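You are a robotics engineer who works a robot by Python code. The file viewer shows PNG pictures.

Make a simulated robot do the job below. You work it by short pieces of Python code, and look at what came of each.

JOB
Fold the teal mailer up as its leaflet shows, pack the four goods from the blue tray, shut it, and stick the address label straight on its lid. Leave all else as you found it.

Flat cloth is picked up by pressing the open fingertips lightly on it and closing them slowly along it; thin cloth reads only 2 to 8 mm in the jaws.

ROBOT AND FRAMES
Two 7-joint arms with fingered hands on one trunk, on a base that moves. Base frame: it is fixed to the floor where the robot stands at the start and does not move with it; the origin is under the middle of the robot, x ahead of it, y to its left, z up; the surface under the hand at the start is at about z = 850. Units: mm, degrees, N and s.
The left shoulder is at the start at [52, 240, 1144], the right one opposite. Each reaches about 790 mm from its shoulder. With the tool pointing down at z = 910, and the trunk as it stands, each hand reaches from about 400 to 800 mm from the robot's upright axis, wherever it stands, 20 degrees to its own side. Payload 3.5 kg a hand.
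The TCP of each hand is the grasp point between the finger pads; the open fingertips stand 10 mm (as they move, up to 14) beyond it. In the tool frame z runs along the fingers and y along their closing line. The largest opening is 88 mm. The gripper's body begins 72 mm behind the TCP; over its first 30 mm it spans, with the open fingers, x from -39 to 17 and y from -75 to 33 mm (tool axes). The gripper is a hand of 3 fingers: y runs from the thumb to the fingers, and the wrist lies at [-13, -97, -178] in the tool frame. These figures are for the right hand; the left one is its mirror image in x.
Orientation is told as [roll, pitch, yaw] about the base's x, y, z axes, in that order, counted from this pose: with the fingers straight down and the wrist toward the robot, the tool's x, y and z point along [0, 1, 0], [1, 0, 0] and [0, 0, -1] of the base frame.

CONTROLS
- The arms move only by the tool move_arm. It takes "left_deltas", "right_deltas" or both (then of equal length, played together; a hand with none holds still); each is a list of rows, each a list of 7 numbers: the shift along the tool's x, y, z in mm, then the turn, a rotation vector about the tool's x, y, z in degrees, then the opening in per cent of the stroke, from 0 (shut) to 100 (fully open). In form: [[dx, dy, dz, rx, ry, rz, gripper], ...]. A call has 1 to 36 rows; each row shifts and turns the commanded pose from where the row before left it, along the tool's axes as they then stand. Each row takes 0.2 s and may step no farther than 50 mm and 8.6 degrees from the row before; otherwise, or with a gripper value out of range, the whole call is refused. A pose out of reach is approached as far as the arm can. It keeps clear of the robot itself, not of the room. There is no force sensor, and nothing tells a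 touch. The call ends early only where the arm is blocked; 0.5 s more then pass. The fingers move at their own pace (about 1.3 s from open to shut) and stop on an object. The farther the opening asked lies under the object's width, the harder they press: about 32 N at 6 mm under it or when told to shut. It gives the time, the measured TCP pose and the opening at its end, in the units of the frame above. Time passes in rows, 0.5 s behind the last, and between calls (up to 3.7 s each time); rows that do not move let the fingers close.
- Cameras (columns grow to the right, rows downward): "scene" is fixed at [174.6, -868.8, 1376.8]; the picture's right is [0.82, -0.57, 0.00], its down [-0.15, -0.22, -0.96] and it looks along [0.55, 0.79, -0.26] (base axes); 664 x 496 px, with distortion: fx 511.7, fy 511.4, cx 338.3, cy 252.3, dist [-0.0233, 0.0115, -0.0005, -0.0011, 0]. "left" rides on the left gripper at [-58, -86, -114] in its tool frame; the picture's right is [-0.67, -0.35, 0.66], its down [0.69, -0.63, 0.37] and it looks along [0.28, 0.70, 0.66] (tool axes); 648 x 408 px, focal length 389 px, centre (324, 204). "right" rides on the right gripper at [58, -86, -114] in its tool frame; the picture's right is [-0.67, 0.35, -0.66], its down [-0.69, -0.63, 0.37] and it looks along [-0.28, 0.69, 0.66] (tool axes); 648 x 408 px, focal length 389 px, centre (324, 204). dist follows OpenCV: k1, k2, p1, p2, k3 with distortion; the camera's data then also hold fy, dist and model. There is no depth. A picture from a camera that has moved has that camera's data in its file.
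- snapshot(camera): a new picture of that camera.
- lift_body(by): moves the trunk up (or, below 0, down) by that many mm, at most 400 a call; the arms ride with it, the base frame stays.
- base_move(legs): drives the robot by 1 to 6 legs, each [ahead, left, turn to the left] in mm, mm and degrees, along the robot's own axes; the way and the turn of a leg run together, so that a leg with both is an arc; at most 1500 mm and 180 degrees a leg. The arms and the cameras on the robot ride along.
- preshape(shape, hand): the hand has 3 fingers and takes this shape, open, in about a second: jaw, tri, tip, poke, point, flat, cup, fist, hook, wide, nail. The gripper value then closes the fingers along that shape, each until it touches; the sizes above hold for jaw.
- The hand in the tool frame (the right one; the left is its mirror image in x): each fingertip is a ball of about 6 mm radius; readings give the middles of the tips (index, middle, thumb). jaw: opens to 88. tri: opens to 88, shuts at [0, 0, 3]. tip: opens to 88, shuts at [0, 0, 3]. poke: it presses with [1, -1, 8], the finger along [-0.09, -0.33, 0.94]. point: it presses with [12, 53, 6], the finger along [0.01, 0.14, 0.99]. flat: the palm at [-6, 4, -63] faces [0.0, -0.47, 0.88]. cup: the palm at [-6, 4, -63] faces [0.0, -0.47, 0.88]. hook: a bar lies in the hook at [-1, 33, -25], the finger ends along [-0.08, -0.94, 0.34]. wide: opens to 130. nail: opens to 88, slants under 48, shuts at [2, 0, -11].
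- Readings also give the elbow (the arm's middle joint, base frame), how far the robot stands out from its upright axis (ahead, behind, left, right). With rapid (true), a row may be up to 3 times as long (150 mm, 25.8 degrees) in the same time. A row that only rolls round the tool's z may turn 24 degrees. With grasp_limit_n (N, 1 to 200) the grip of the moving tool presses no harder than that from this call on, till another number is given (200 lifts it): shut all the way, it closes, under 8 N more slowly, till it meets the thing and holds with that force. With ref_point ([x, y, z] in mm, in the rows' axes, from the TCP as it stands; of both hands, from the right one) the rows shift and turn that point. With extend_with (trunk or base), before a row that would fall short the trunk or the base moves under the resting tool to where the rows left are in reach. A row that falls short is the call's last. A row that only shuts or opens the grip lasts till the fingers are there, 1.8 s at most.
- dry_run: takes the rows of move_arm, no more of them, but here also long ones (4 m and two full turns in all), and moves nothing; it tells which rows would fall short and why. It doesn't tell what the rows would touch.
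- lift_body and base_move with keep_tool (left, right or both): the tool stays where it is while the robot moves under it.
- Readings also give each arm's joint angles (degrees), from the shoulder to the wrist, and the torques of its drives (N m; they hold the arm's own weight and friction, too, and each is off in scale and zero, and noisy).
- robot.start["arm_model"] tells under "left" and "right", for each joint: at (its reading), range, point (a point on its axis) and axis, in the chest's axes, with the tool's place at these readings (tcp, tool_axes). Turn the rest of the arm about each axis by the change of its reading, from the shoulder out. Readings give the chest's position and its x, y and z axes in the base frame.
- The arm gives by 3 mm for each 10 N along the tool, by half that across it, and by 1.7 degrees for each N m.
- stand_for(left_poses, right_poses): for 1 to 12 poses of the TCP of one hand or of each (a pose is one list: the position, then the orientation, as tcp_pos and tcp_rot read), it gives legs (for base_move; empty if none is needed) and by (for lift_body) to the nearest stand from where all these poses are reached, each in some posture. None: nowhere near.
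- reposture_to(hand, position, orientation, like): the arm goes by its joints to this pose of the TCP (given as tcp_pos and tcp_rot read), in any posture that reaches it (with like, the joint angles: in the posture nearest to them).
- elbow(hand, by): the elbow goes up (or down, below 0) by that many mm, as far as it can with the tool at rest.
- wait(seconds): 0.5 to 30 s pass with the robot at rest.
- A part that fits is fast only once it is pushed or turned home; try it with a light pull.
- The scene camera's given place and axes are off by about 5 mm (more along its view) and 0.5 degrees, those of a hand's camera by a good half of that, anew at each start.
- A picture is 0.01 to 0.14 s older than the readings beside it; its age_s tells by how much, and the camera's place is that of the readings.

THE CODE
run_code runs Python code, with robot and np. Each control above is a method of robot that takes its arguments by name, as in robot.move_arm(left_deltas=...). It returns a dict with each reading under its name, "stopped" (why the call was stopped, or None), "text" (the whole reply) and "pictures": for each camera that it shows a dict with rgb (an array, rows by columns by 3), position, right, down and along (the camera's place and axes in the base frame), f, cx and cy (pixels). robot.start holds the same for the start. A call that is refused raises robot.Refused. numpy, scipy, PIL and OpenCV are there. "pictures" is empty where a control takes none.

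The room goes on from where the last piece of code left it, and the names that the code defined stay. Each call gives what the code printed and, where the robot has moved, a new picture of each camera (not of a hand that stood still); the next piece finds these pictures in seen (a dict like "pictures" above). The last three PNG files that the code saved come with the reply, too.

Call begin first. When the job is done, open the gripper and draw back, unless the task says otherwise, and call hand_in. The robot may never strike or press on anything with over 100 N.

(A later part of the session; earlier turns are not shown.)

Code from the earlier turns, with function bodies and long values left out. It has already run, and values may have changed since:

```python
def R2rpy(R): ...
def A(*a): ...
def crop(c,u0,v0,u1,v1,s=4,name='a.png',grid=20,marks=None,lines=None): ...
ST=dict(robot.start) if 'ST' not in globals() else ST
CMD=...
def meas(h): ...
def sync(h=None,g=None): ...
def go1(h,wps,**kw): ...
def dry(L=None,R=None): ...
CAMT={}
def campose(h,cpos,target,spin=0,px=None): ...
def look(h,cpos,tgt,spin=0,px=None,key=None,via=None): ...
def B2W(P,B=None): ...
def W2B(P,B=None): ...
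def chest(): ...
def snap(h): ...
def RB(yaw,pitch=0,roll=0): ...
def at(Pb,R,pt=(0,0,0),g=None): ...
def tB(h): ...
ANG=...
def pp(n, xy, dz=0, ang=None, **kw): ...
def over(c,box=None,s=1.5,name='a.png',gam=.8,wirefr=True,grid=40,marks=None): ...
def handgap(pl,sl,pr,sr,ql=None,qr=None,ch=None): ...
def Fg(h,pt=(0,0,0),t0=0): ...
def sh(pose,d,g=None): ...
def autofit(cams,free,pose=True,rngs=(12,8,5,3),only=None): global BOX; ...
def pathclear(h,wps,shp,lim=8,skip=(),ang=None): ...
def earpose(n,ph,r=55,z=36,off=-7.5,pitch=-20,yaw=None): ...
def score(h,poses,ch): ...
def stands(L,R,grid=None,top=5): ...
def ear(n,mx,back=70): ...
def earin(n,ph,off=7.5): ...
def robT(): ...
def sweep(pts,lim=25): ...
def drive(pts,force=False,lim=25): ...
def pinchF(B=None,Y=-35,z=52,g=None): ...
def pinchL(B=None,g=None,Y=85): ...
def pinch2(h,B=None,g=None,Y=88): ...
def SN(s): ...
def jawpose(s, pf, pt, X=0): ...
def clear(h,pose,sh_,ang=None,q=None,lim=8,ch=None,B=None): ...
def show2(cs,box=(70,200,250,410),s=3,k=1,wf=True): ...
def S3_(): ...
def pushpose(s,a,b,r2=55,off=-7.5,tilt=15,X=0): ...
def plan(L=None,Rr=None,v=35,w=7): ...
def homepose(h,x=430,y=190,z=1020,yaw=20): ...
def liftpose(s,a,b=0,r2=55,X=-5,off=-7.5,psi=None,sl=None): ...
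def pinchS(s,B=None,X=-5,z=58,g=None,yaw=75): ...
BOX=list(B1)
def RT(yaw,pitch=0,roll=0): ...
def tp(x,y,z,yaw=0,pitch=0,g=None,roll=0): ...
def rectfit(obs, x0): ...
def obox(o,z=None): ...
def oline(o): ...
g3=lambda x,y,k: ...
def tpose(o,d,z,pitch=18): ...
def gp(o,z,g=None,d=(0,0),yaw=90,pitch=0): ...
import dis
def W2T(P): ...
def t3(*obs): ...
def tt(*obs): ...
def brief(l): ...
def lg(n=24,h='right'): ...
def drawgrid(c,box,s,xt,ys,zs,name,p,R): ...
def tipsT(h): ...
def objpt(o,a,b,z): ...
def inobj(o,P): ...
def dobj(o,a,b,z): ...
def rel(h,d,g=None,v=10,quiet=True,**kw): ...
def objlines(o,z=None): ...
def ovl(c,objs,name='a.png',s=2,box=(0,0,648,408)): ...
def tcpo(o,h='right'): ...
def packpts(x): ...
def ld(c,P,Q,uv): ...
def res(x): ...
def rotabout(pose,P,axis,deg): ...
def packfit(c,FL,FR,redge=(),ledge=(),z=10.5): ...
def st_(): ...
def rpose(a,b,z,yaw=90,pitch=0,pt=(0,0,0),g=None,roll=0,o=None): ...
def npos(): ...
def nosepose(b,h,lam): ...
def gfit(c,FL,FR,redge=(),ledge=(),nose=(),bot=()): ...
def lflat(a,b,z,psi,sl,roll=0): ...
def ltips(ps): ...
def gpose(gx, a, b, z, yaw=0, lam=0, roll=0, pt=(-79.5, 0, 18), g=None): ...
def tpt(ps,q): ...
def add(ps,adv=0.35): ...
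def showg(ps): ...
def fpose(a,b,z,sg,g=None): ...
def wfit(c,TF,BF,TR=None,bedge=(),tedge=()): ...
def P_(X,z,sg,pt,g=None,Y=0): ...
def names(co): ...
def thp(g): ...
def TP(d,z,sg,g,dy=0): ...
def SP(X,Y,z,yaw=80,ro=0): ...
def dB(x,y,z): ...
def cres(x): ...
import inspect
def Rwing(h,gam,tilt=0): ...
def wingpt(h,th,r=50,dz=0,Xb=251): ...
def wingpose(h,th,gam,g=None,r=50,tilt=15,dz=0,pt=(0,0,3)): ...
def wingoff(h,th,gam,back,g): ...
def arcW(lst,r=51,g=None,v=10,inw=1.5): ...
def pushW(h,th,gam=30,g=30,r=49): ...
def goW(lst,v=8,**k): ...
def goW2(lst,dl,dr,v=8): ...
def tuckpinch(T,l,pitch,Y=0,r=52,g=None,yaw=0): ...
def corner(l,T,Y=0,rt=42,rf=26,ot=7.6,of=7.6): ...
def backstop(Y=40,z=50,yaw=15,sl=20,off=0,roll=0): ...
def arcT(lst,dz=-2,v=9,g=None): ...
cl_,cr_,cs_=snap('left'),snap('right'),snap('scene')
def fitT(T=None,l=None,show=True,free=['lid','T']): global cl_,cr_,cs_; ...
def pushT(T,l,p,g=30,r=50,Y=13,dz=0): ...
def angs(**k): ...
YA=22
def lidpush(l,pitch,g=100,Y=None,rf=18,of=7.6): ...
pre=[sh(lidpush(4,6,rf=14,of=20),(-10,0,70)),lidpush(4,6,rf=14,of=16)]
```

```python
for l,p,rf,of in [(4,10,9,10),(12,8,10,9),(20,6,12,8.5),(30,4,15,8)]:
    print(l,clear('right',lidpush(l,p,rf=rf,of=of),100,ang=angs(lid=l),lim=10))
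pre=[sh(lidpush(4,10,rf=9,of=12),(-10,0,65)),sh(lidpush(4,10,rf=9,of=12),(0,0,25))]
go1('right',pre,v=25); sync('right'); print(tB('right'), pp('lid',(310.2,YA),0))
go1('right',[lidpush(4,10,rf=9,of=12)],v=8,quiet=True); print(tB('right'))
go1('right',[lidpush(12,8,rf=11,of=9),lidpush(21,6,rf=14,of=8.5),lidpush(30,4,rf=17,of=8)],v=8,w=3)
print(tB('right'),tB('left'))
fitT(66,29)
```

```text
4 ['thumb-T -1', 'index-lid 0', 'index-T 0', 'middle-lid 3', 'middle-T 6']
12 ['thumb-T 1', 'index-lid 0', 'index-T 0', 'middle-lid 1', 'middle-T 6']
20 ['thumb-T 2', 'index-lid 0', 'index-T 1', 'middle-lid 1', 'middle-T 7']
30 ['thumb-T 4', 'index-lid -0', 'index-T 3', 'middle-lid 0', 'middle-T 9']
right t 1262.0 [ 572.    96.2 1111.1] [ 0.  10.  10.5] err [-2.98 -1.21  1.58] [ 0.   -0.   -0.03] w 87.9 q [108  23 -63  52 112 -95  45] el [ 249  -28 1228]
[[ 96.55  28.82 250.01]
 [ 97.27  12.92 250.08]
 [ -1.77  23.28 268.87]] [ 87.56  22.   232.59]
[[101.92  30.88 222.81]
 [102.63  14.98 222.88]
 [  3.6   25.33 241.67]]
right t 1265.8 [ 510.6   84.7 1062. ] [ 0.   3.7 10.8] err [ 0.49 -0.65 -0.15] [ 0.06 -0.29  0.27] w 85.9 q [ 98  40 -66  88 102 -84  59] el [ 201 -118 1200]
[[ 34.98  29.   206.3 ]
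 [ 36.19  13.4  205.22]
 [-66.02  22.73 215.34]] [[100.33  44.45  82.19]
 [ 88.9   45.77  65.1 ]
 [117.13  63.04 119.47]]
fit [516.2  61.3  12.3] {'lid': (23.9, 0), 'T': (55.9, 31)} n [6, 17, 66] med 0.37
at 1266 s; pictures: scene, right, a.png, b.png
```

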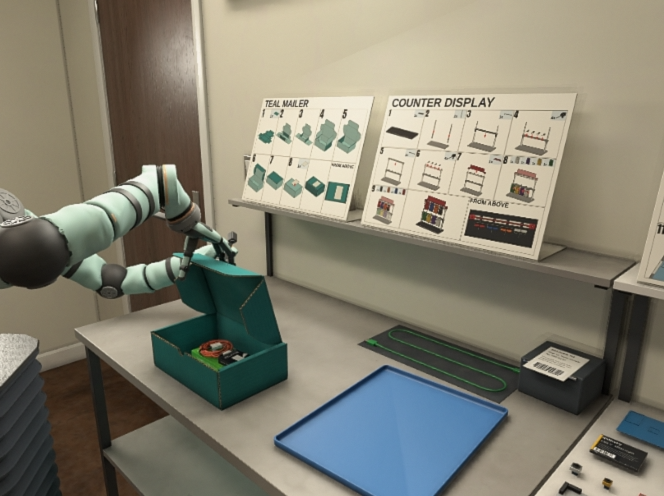

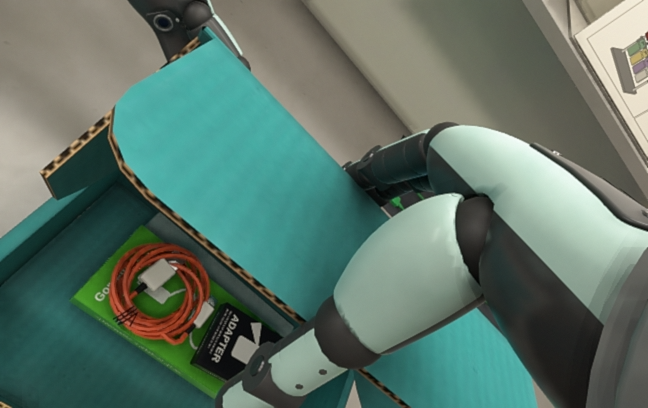

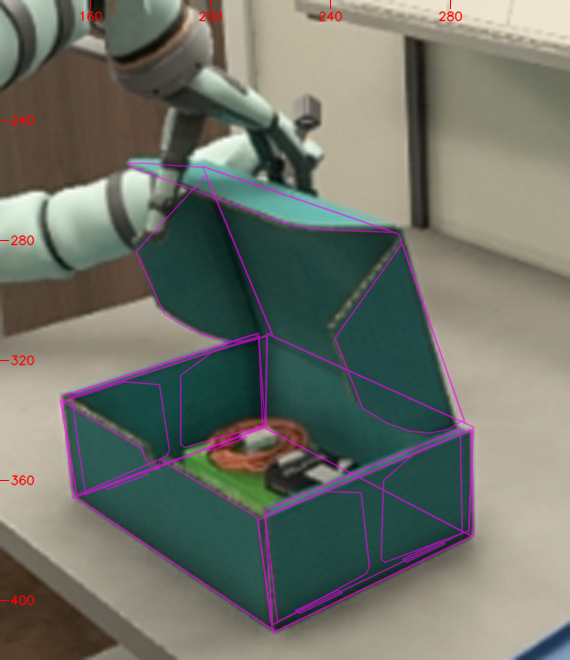

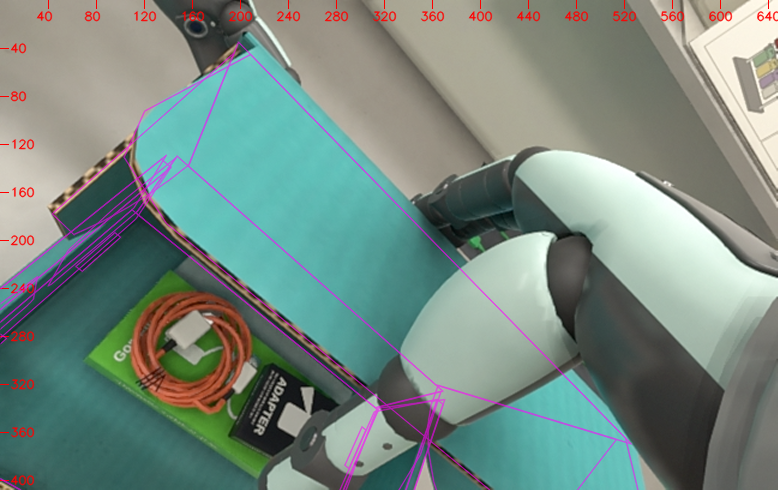

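```python
print(tB('right'), clear('right',CMD['right'],100,lim=10), W2T(B2W(A(-80,0,0))))
go1('right',[lidpush(30,4,rf=21,of=8),lidpush(38,3,rf=25,of=7.6),lidpush(45,2,rf=28,of=7.6)],v=6,w=3)
print(tB('right'),tB('left'))
fitT(62,44,free=['lid','T','wL','wR']); over(cl_,None,1.5,'c.png')
```

```text
[[ 49.11  28.29 206.3 ]
 [ 49.84  12.67 205.22]
 [-52.04  25.08 215.34]] ['thumb-T -6', 'index-lid -1', 'index-T 1', 'middle-lid -1'] [  49.61 -446.32    0.  ]
right t 1268.3 [ 471.5   75.9 1040.1] [ 0.  -0.6 12.4] err [-1.   -0.46  5.8 ] [ 0.56 -2.54  0.13] w 78.1 q [ 92  47 -64 103  94 -79  63] el [ 167 -154 1182]
[[  9.18  29.38 188.12]
 [ 10.92  14.59 187.74]
 [-91.02  23.55 189.17]] [[112.56  42.92  83.8 ]
 [101.19  44.51  66.69]
 [129.83  61.14 121.04]]
fit [513.6  66.1  13. ] {'lid': (41.5, 0), 'T': (69.2, 10), 'wL': (85.1, 10), 'wR': (91.0, 6)} n [5, 14, 41] med 0.54
at 1269 s; pictures: scene, right, a.png, b.png, c.png
```

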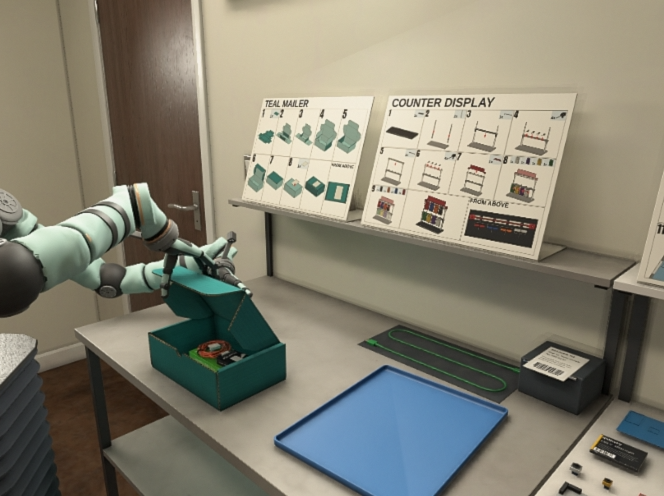

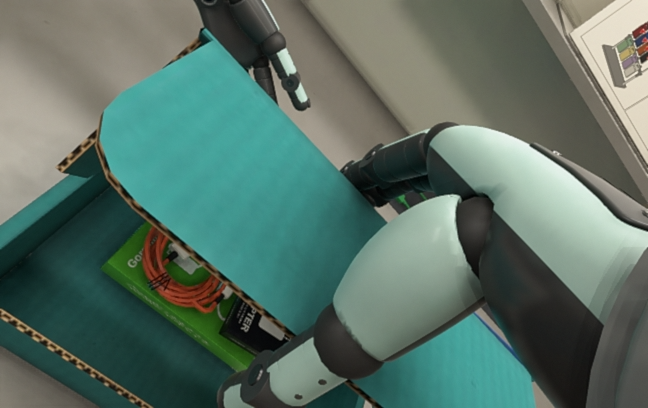

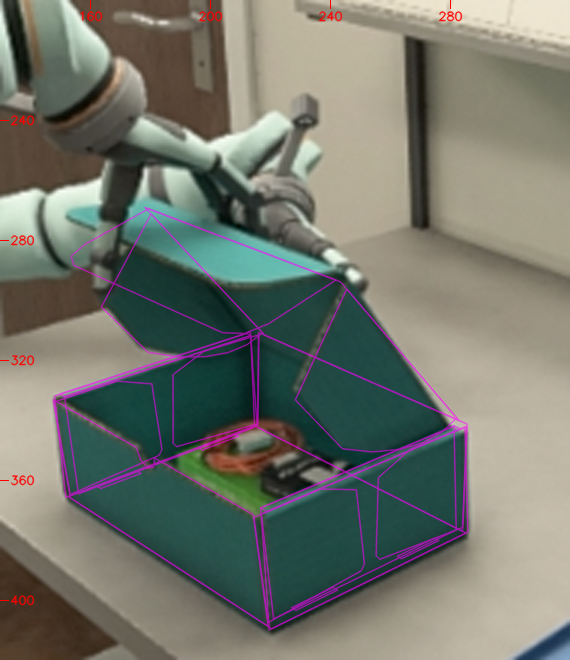

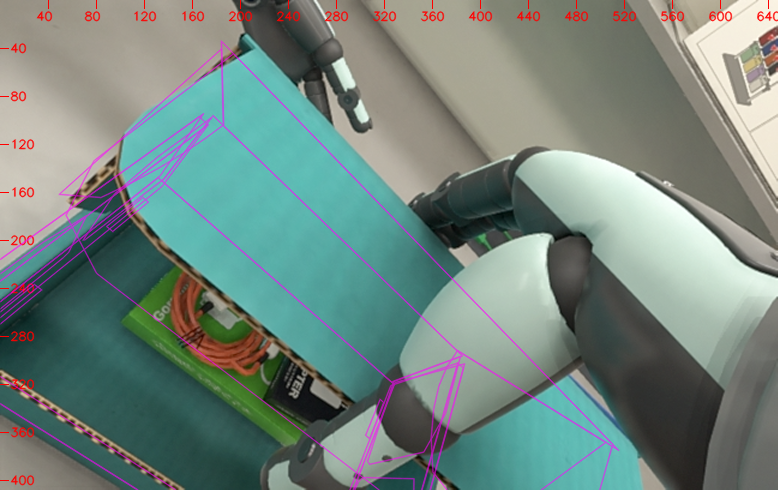

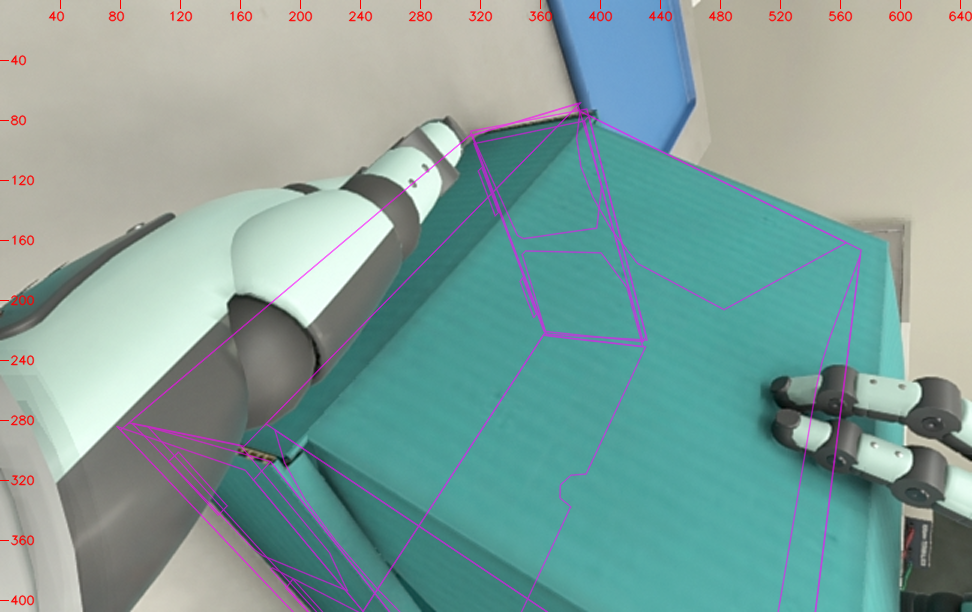

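```python
print(Fg('right'))
ANG['T']=48; ANG['lid']=40; ANG['B']=88
autofit([cl_,cr_,cs_],['lid','T','wL','wR','B'])
crop(cs_,135,240,305,420,5,'a.png'); crop(cr_,150,200,450,408,3.5,'b.png'); crop(cl_,100,220,380,408,3.5,'c.png')
print(clear('right',[*meas('right'),100],100,lim=10), tB('right'))
```

```text
[-3.05  0.43 20.93]
fit [512.8  64.2  12. ] {'lid': (44.2, 0), 'T': (54.6, 7), 'wL': (78.1, 9), 'wR': (92.0, 6), 'B': (83.3, 0)} n [3, 12, 40] med 0.24
['thumb-T -2', 'index-lid -1', 'index-T 5', 'middle-lid -1'] [[ 11.76  25.89 188.12]
 [ 13.56  11.1  187.74]
 [-88.42  19.64 189.17]]
at 1269 s; pictures: a.png, b.png, c.png
```

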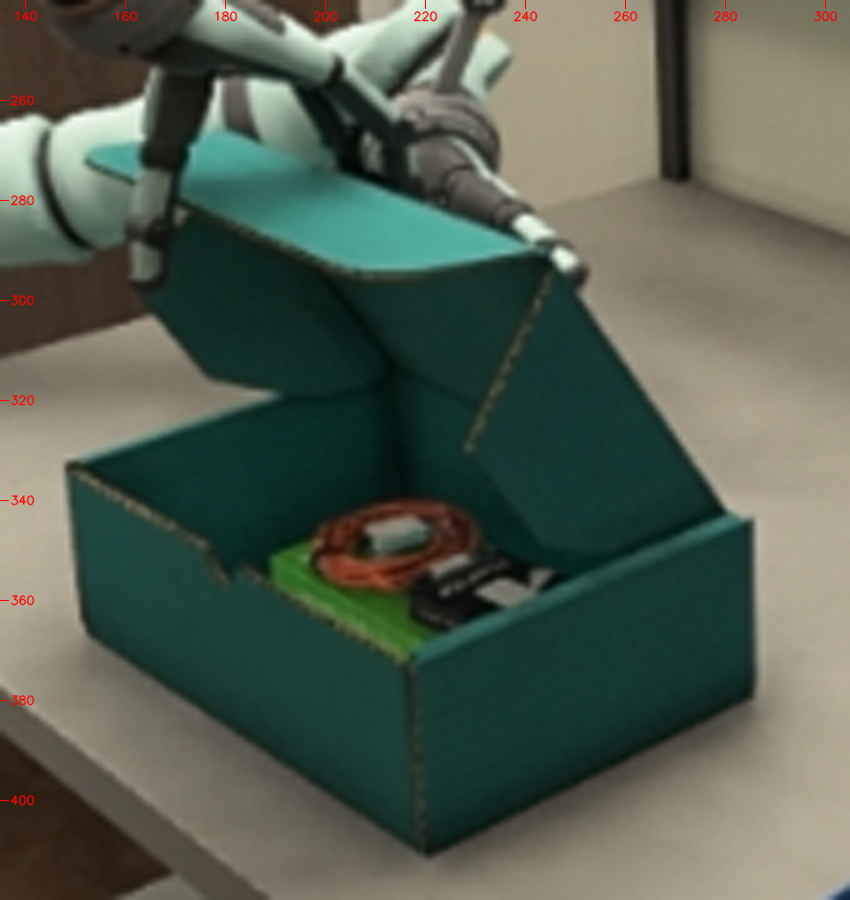

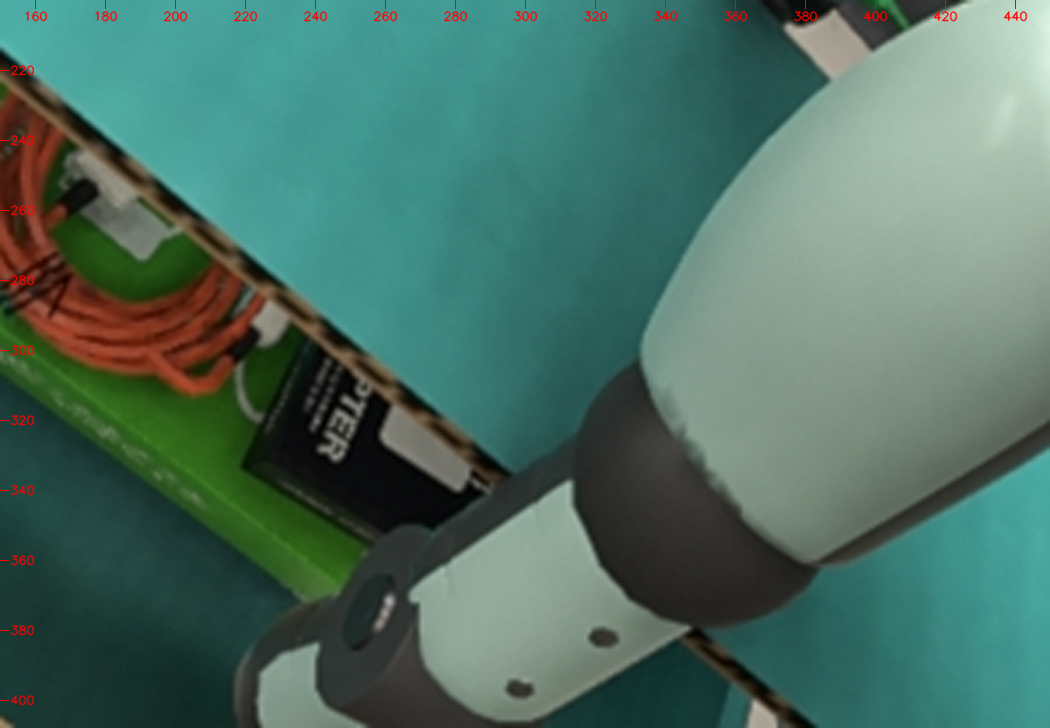

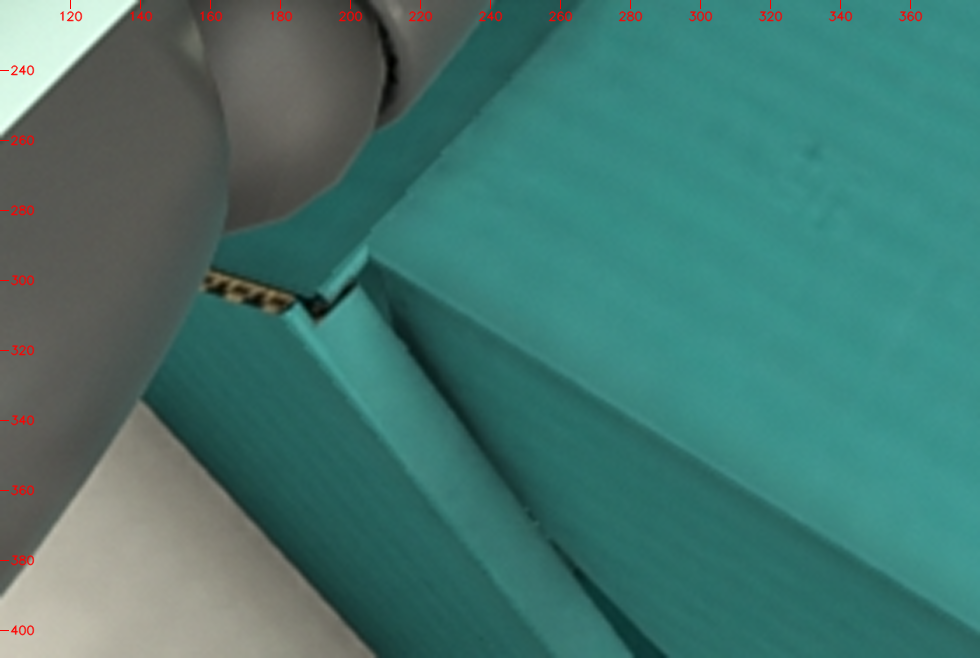

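```python
ANG['B']=85
go1('right',[sh(CMD['right'],(3,0,8))],v=5,quiet=True); print(Fg('right'),tB('right'))
go1('right',[lidpush(33,5,rf=17,of=8),lidpush(26,8,rf=12,of=9)],v=6,w=3); print(Fg('right'),tB('right'))
ANG['wL']=84; ANG['wR']=86
fitT(60,26,free=['lid','T','wL','wR']); over(cl_,None,1.5,'c.png')
```

```text
[1.09 0.67 6.35] [[ 12.74  25.32 188.89]
 [ 13.91  11.93 186.87]
 [-82.15  20.04 193.45]]
right t 1273.8 [ 503.3   84.5 1073.5] [ 0.1  7.7 12.2] err [ 1.5  -1.88 -0.35] [ 0.16 -0.27  0.16] w 74.8 q [101  39 -66  86 108 -88  58] el [ 205 -111 1215]
[-0.75 -0.2   0.74] [[ 34.28  27.17 214.36]
 [ 43.69  13.2  213.47]
 [-52.6   23.11 228.42]]
fit [499.2  61.9  12.5] {'lid': (23.8, 0), 'T': (57.4, 27), 'wL': (81.8, 9), 'wR': (88.4, 9)} n [5, 12, 62] med 0.35
at 1274 s; pictures: scene, right, a.png, b.png, c.png
```

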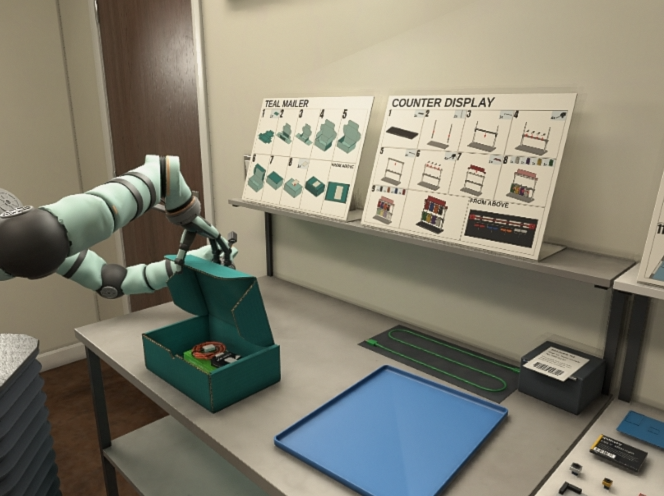

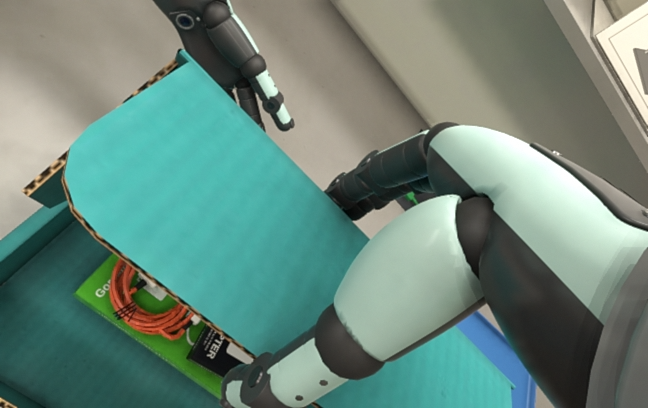

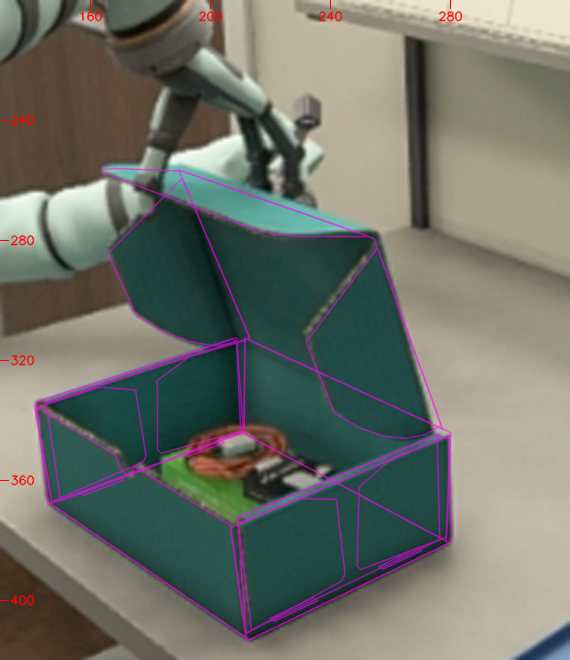

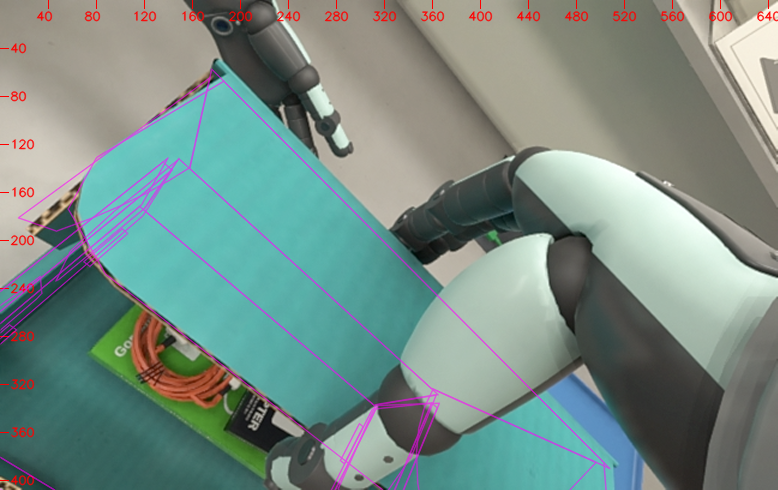

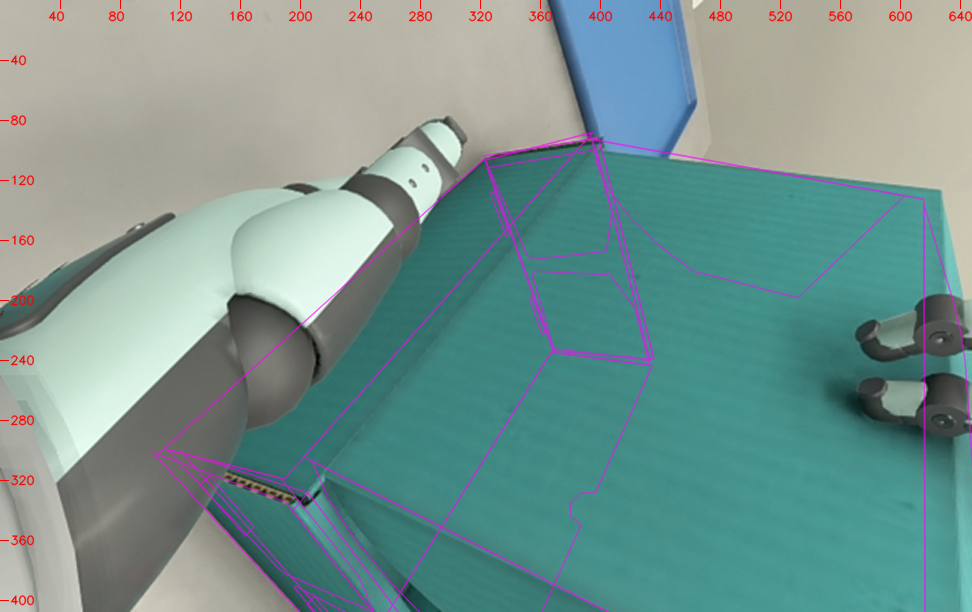

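```python
print(ST['text'][:1500])
go1('right',[[None,None,100]],grasp_limit_n=200); print(tB('right'))
go1('right',[lidpush(16,10,rf=10,of=11),lidpush(6,12,rf=7,of=12)],v=6,w=3); print(tB('right'))
fitT(62,8,free=['lid','T','wL','wR'])
```

```text
time: 1273.8
left_tcp_pos: [567.0, 163.3, 985.9]
left_tcp_rot: [-102.9, 44.6, -55.1]
left_width: 0.0
left_shape: flat
left_fingertips: [[-9.4, 80.9, -21.1], [8.7, 88.7, -15.1], [-33.5, 47.6, -39.2]]
left_joint angles: [46.8, 24.0, -0.8, 70.4, 124.9, -100.9, 96.0]
left_joint torques: [16.44, 4.02, 2.77, 5.12, 0.66, 0.25, -0.03]
left_elbow: [399.1, 486.4, 955.0]
right_tcp_pos: [503.3, 84.5, 1073.5]
right_tcp_rot: [0.1, 7.7, 12.2]
right_width: 74.8
right_shape: jaw
right_fingertips: [[5.2, 40.2, 3.8], [-8.8, 49.6, 3.4], [1.4, -47.8, 1.5]]
right_joint angles: [100.6, 39.2, -66.0, 85.6, 108.4, -88.3, 57.6]
right_joint torques: [16.61, 3.72, 6.45, 0.26, -0.07, 0.21, 0.0]
right_elbow: [204.7, -111.2, 1215.2]
right joints allow a turn about the tool's z of: [100.0, -80.0]
trunk travel left (down, up): [-228.0, 226.0]
robot x, y, heading: [7.6, 316.3, -26.0]
stands out: [650.0, 261.0, 391.0, 363.0]
chest position: [22.0, 310.3, 1150.2]
chest axes: [[0.8912, -0.4311, -0.1407], [0.4354, 0.9002, -0.0008], [0.127, -0.0606, 0.9901]]
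right t 1277.2 [ 503.8   84.8 1073.4] [ 0.   7.5 12. ] err [ 2.   -1.58 -0.45] [ 0.1  -0.49 -0.03] w 74.8 q [101  39 -66  86 108 -88  58] el [ 204 -110 1214]
[[ 48.82  26.29 214.39]
 [ 58.08  12.21 213.55]
 [-37.37  21.48 227.34]]
right t 1279.3 [ 540.1   97.4 1087.7] [-0.1 12.  12.4] err [ 0.63  2.06 -0.93] [-0.1  -0.02 -0.04] w 75.5 q [105  29 -66  66 114 -94  50] el [ 236  -63 1223]
[[ 89.56  31.22 224.99]
 [ 95.39  17.02 224.08]
 [  2.32  27.42 245.99]]
fit [504.   62.7  12.5] {'lid': (10.1, 0), 'T': (63.4, 9), 'wL': (86.9, 18), 'wR': (86.6, 9)} n [3, 16, 38] med 0.28
at 1280 s; pictures: scene, right, a.png, b.png
```

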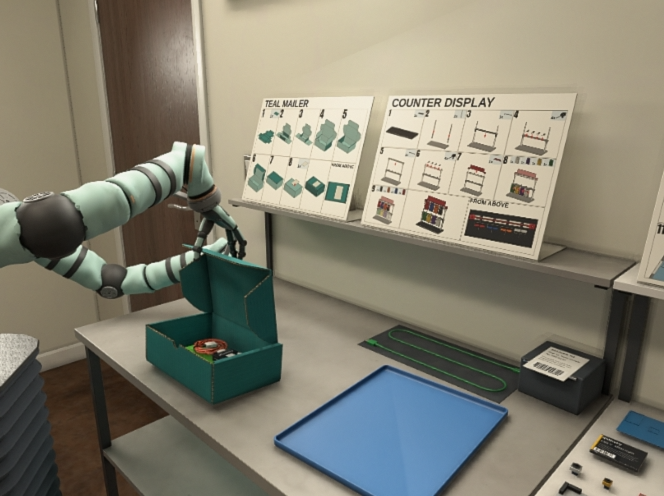

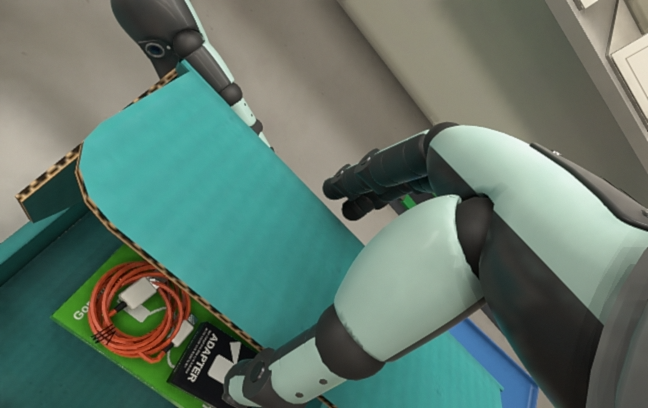

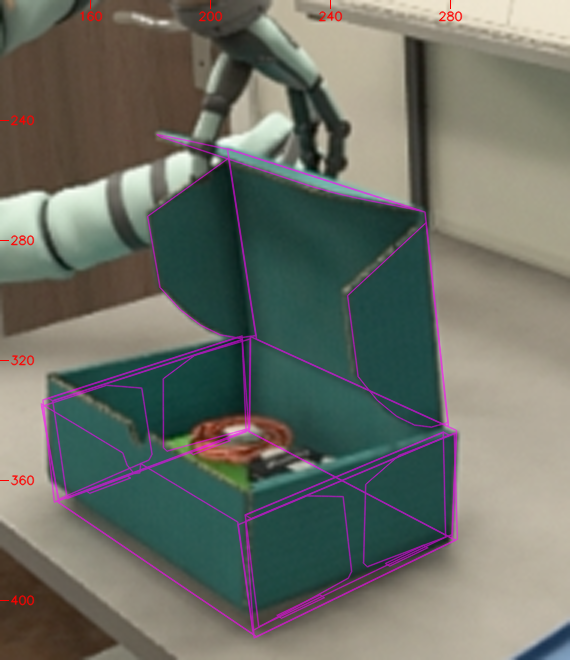

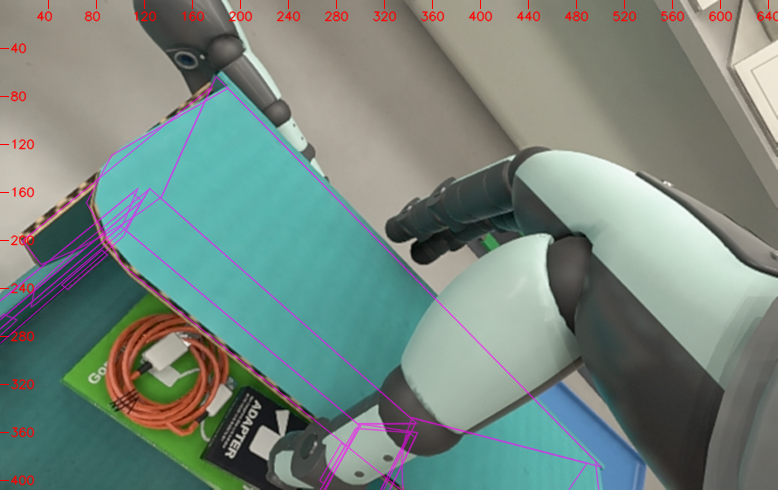

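```python
go1('right',[sh(CMD['right'],(-12,0,-2)),sh(CMD['right'],(-24,0,-4))],v=4,quiet=True); print(tB('right'))
fitT(62,16,free=['lid','T','wL','wR','B'])
```

```text
[[ 66.85  29.08 222.39]
 [ 66.95  15.48 220.53]
 [-26.3   24.27 242.57]]
fit [501.1  61.9  12.4] {'lid': (9.9, 0), 'T': (61.3, 26), 'wL': (87.4, 16), 'wR': (85.6, 8), 'B': (90.2, 0)} n [8, 16, 63] med 0.32
at 1284 s; pictures: scene, right, a.png, b.png
```

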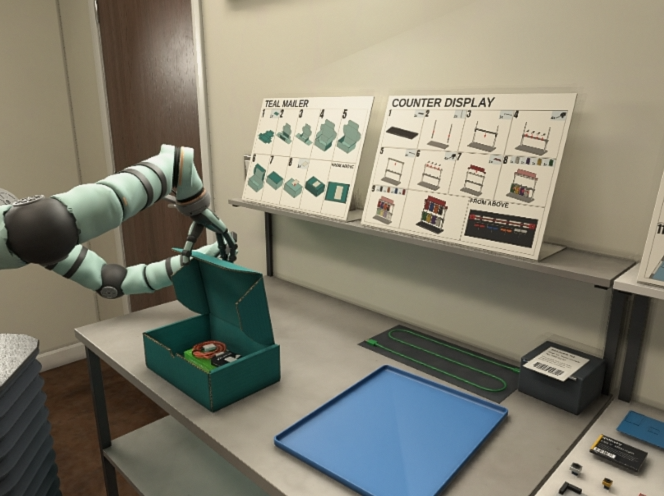

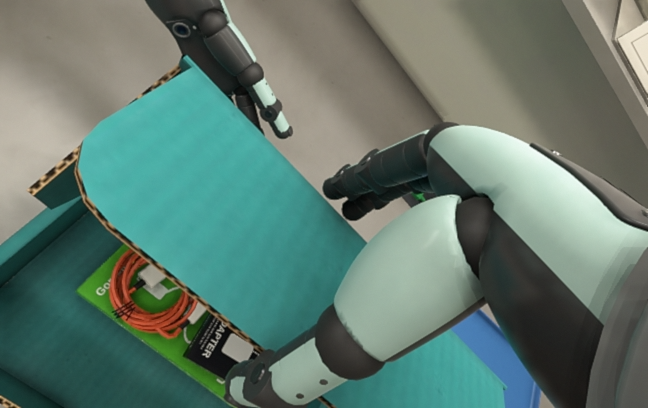

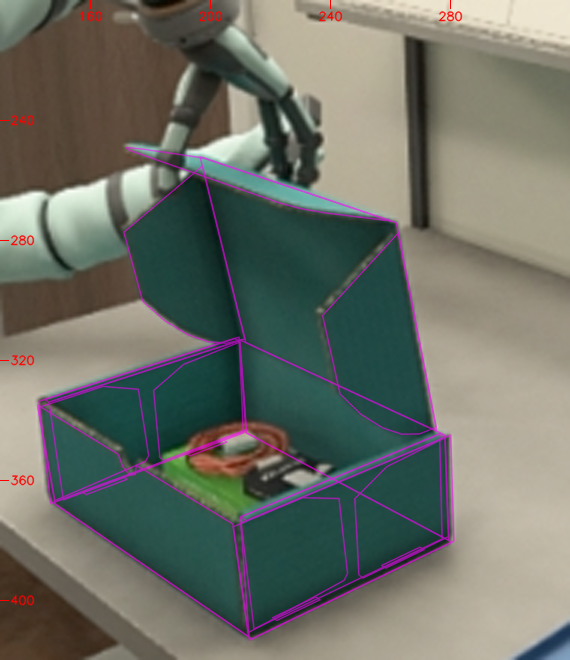

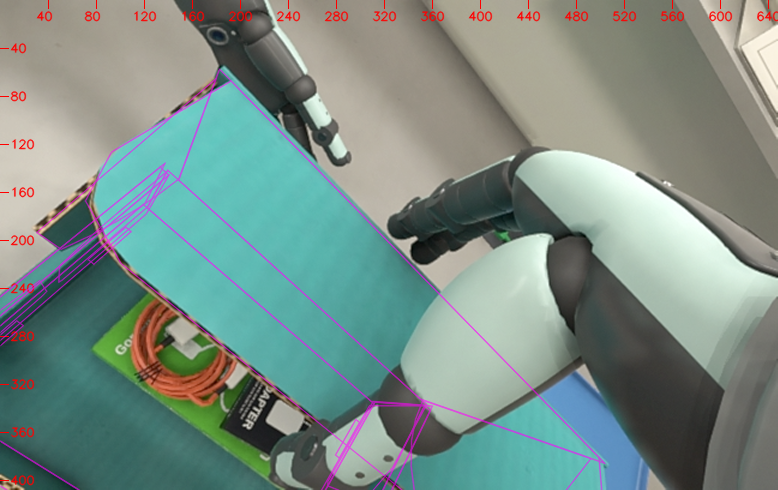

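```python
go1('right',[sh(CMD['right'],(-7,0,0))],v=4,quiet=True); print(tB('right'),ST['right_width'],ST['right_fingertips'])
go1('right',[sh(CMD['right'],(-2,0,14)),sh(CMD['right'],(-6,0,45))],v=6); print(tB('right'),ST['right_fingertips'])
fitT(64,14,free=['lid','T','wL','wR','B'])
```

```text
[[ 61.55  29.92 222.21]
 [ 61.67  16.32 220.35]
 [-36.49  24.9  243.38]] 87.5 [[4.8, 49.1, 1.6], [-8.8, 49.6, 3.4], [-0.2, -51.2, 1.1]]
right t 1289.1 [ 504.9   87.  1129.9] [ 0.  11.9 12.5] err [ 1.56 -0.35  0.27] [ 0.02 -0.1   0.04] w 87.8 q [108  36 -66  75 120 -98  56] el [ 212  -86 1250]
[[ 56.83  28.58 268.21]
 [ 56.97  14.98 266.35]
 [-41.2   23.4  289.38]] [[4.8, 49.1, 1.6], [-8.8, 49.6, 3.4], [-0.2, -51.2, 1.1]]
fit [499.9  63.3  11.8] {'lid': (14.8, 0), 'T': (60.2, 33), 'wL': (87.6, 15), 'wR': (82.0, 9), 'B': (89.9, 0)} n [7, 17, 70] med 0.27
at 1289 s; pictures: scene, right, a.png, b.png
```

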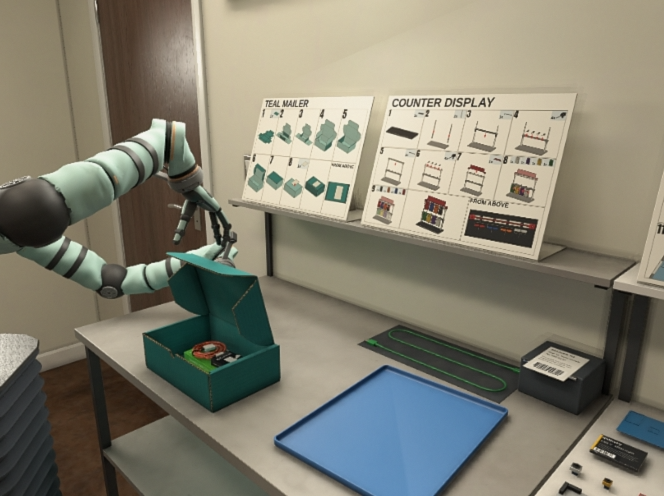

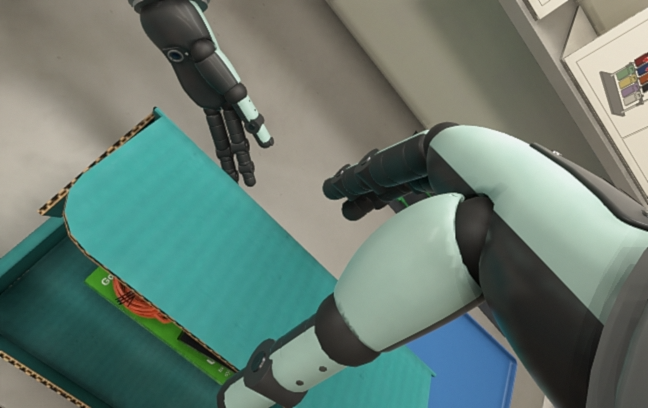

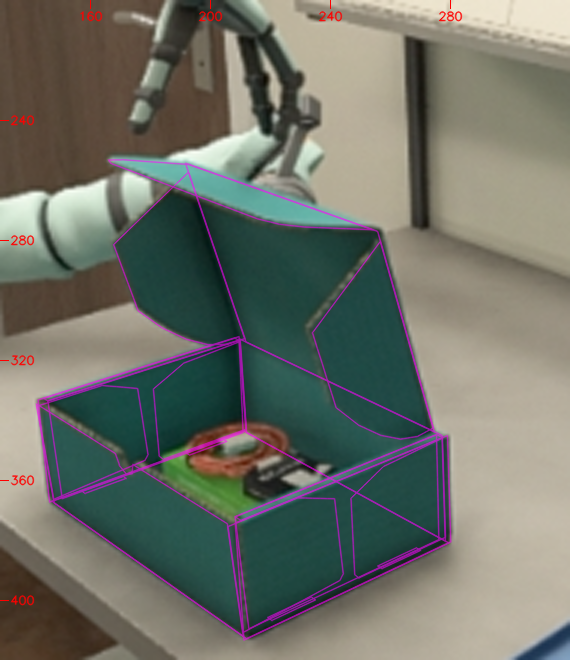

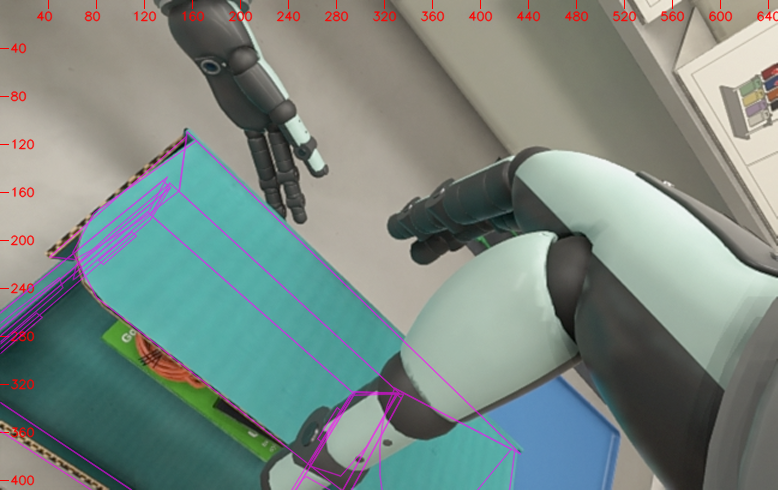

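```python
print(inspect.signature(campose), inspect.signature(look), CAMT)
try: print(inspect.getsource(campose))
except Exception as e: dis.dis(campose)
```

```text
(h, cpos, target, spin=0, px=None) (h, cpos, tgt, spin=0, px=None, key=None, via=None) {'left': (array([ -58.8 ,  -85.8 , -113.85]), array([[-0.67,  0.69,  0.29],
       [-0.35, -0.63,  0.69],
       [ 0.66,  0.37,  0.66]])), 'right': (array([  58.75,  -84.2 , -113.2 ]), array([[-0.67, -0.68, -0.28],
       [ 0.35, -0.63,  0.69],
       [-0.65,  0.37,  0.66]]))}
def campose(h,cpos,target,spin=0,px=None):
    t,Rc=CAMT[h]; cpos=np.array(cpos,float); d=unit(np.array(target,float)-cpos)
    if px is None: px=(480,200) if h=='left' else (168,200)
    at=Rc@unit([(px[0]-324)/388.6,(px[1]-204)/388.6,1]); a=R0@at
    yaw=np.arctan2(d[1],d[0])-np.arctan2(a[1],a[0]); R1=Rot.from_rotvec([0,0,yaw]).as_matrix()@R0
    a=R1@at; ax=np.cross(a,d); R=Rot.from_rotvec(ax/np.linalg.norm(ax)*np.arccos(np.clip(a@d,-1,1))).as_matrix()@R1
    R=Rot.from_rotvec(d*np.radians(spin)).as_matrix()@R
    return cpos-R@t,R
at 1289 s; pictures: none, as the robot has not moved
```

```python
def viewpose(h,cB,tB_,spin=0,px=None):
    p,R=campose(h,B2W(A(*cB)),B2W(A(*tB_)),spin,px); return [p,R,None]
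cands=[]
for spin in (-30,-15,0,15,30):
    vL=viewpose('right',(-190,108,190),(30,113,100),spin,(150,200)); vR=viewpose('right',(-190,-108,190),(30,-113,100),spin,(150,200))
    print(spin,W2B(vL[0],BOX).round(),R2rpy(vL[1]).round(),clear('right',vL,30),clear('right',vR,30),score('right',[vL[:2],vR[:2]],chest()))
```

```text
-30 [-44.  65. 178.] [-31. -32.  41.] [] [] 14.55711487396232
-15 [-49.  55. 165.] [-16. -37.  26.] [] [] 14.766291198779129
0 [-55.  49. 151.] [  2. -38.  10.] [] [] 14.877316869813313
15 [-61.  47. 136.] [ 19. -35.  -6.] [] [] 14.888030808810385
30 [-67.  50. 120.] [ 34. -29. -19.] [] [] 14.73794520423155
at 1289 s; pictures: none, as the robot has not moved
```

```python
vL=viewpose('right',(-215,110,180),(30,113,105),0,(150,200)); vR=viewpose('right',(-215,-110,180),(30,-113,105),0,(150,200))
w=[sh(CMD['right'],(-140,0,0),30),sh(vL,(-50,0,40)),vL]; w[0][1]=RB(0,-10)
print(pathclear('right',w,100), pathclear('right',w+[vR],30))
go1('right',w,v=30); vLc=snap('right')
go1('right',[vR],v=30); vRc=snap('right')
cs_=snap('scene')
autofit([vLc,vRc,cs_,snap('left')],['lid','T','wL','wR','B','F'])
crop(vLc,30,20,330,408,3,'a.png'); crop(vRc,30,20,330,408,3,'b.png'); over(vLc,(30,20,330,408),3,'c.png')
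```

```text
({}, 'no track') ({}, 'no track')
Traceback (most recent call last):
  File "code283", line 4, in <module>
    go1('right',w,v=30); vLc=snap('right')
    ~~~^^^^^^^^^^^^^^^^
  File "code30", line 11, in play
    if not t.startswith('every'): raise Halt('dry run: '+t[:400])
                                  ^^^^^^^^^^^^^^^^^^^^^^^^^^^^^^^
Halt: dry run: right hand would fall short: row 9, 10 (row 9: joint 4 at its end (1 is at the shoulder); short by 14.0 mm and 5.0 degrees; another posture of the arm reaches the last pose; with extend_with the robot looks for a place from which the rows are in reach)
right fingertips at the last pose, as now bent (base frame): [[451.0, 107.0, 1034.0], [455.0, 94.0, 1033.0], [379.0, 91.0, 966.0]]
at 1289 s; pictures: scene
```

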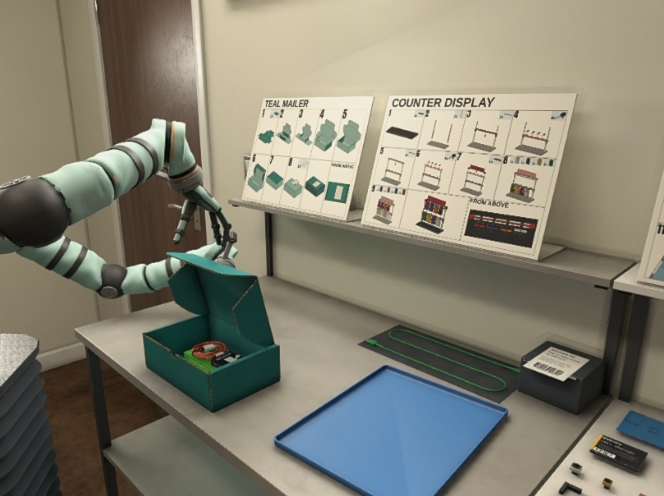

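```python
vL=viewpose('right',(-185,110,185),(30,113,105),0,(150,200)); vR=viewpose('right',(-185,-110,185),(30,-113,105),0,(150,200))
w=[sh(CMD['right'],(-95,-10,-10),30),sh(vL,(-25,-30,40)),vL]; w[0][1]=RB(0,-15)
print(pathclear('right',w,60), pathclear('right',w+[vR],30))
go1('right',w,v=30); vLc=snap('right')
go1('right',[vR],v=30); vRc=snap('right')
cs_=snap('scene')
autofit([vLc,vRc,cs_,snap('left')],['lid','T','wL','wR','B','F'])
crop(vLc,30,20,330,408,3,'a.png'); crop(vRc,30,20,330,408,3,'b.png'); over(vLc,(30,20,330,408),3,'c.png')
```

```text
({}, 'margin 10') ({}, 'margin 10')
right t 1291.6 [443.3 103.2 998.7] [  1.9 -39.9   9.4] err [ 1.44  1.29 -1.57] [-0.05 -0.17 -0.13] w 26.2 q [ 55  47 -54 130  22 -63  82] el [  89 -174 1025]
right t 1294.2 [ 487.  -116.1  996.5] [  2.  -39.9   7.9] err [ 1.12  1.4  -3.77] [ 0.02 -0.15  0.04] w 26.2 q [ 61  70 -59 102  27 -12  64] el [  24 -220 1114]
fit [498.5  62.1  12. ] {'lid': (15.5, 0), 'T': (61.9, 28), 'wL': (86.5, 19), 'wR': (86.0, 20), 'B': (88.5, 0), 'F': (88.0, 7)} n [16, 9, 64, 8] med 0.26
at 1294 s; pictures: scene, right, a.png, b.png, c.png
```

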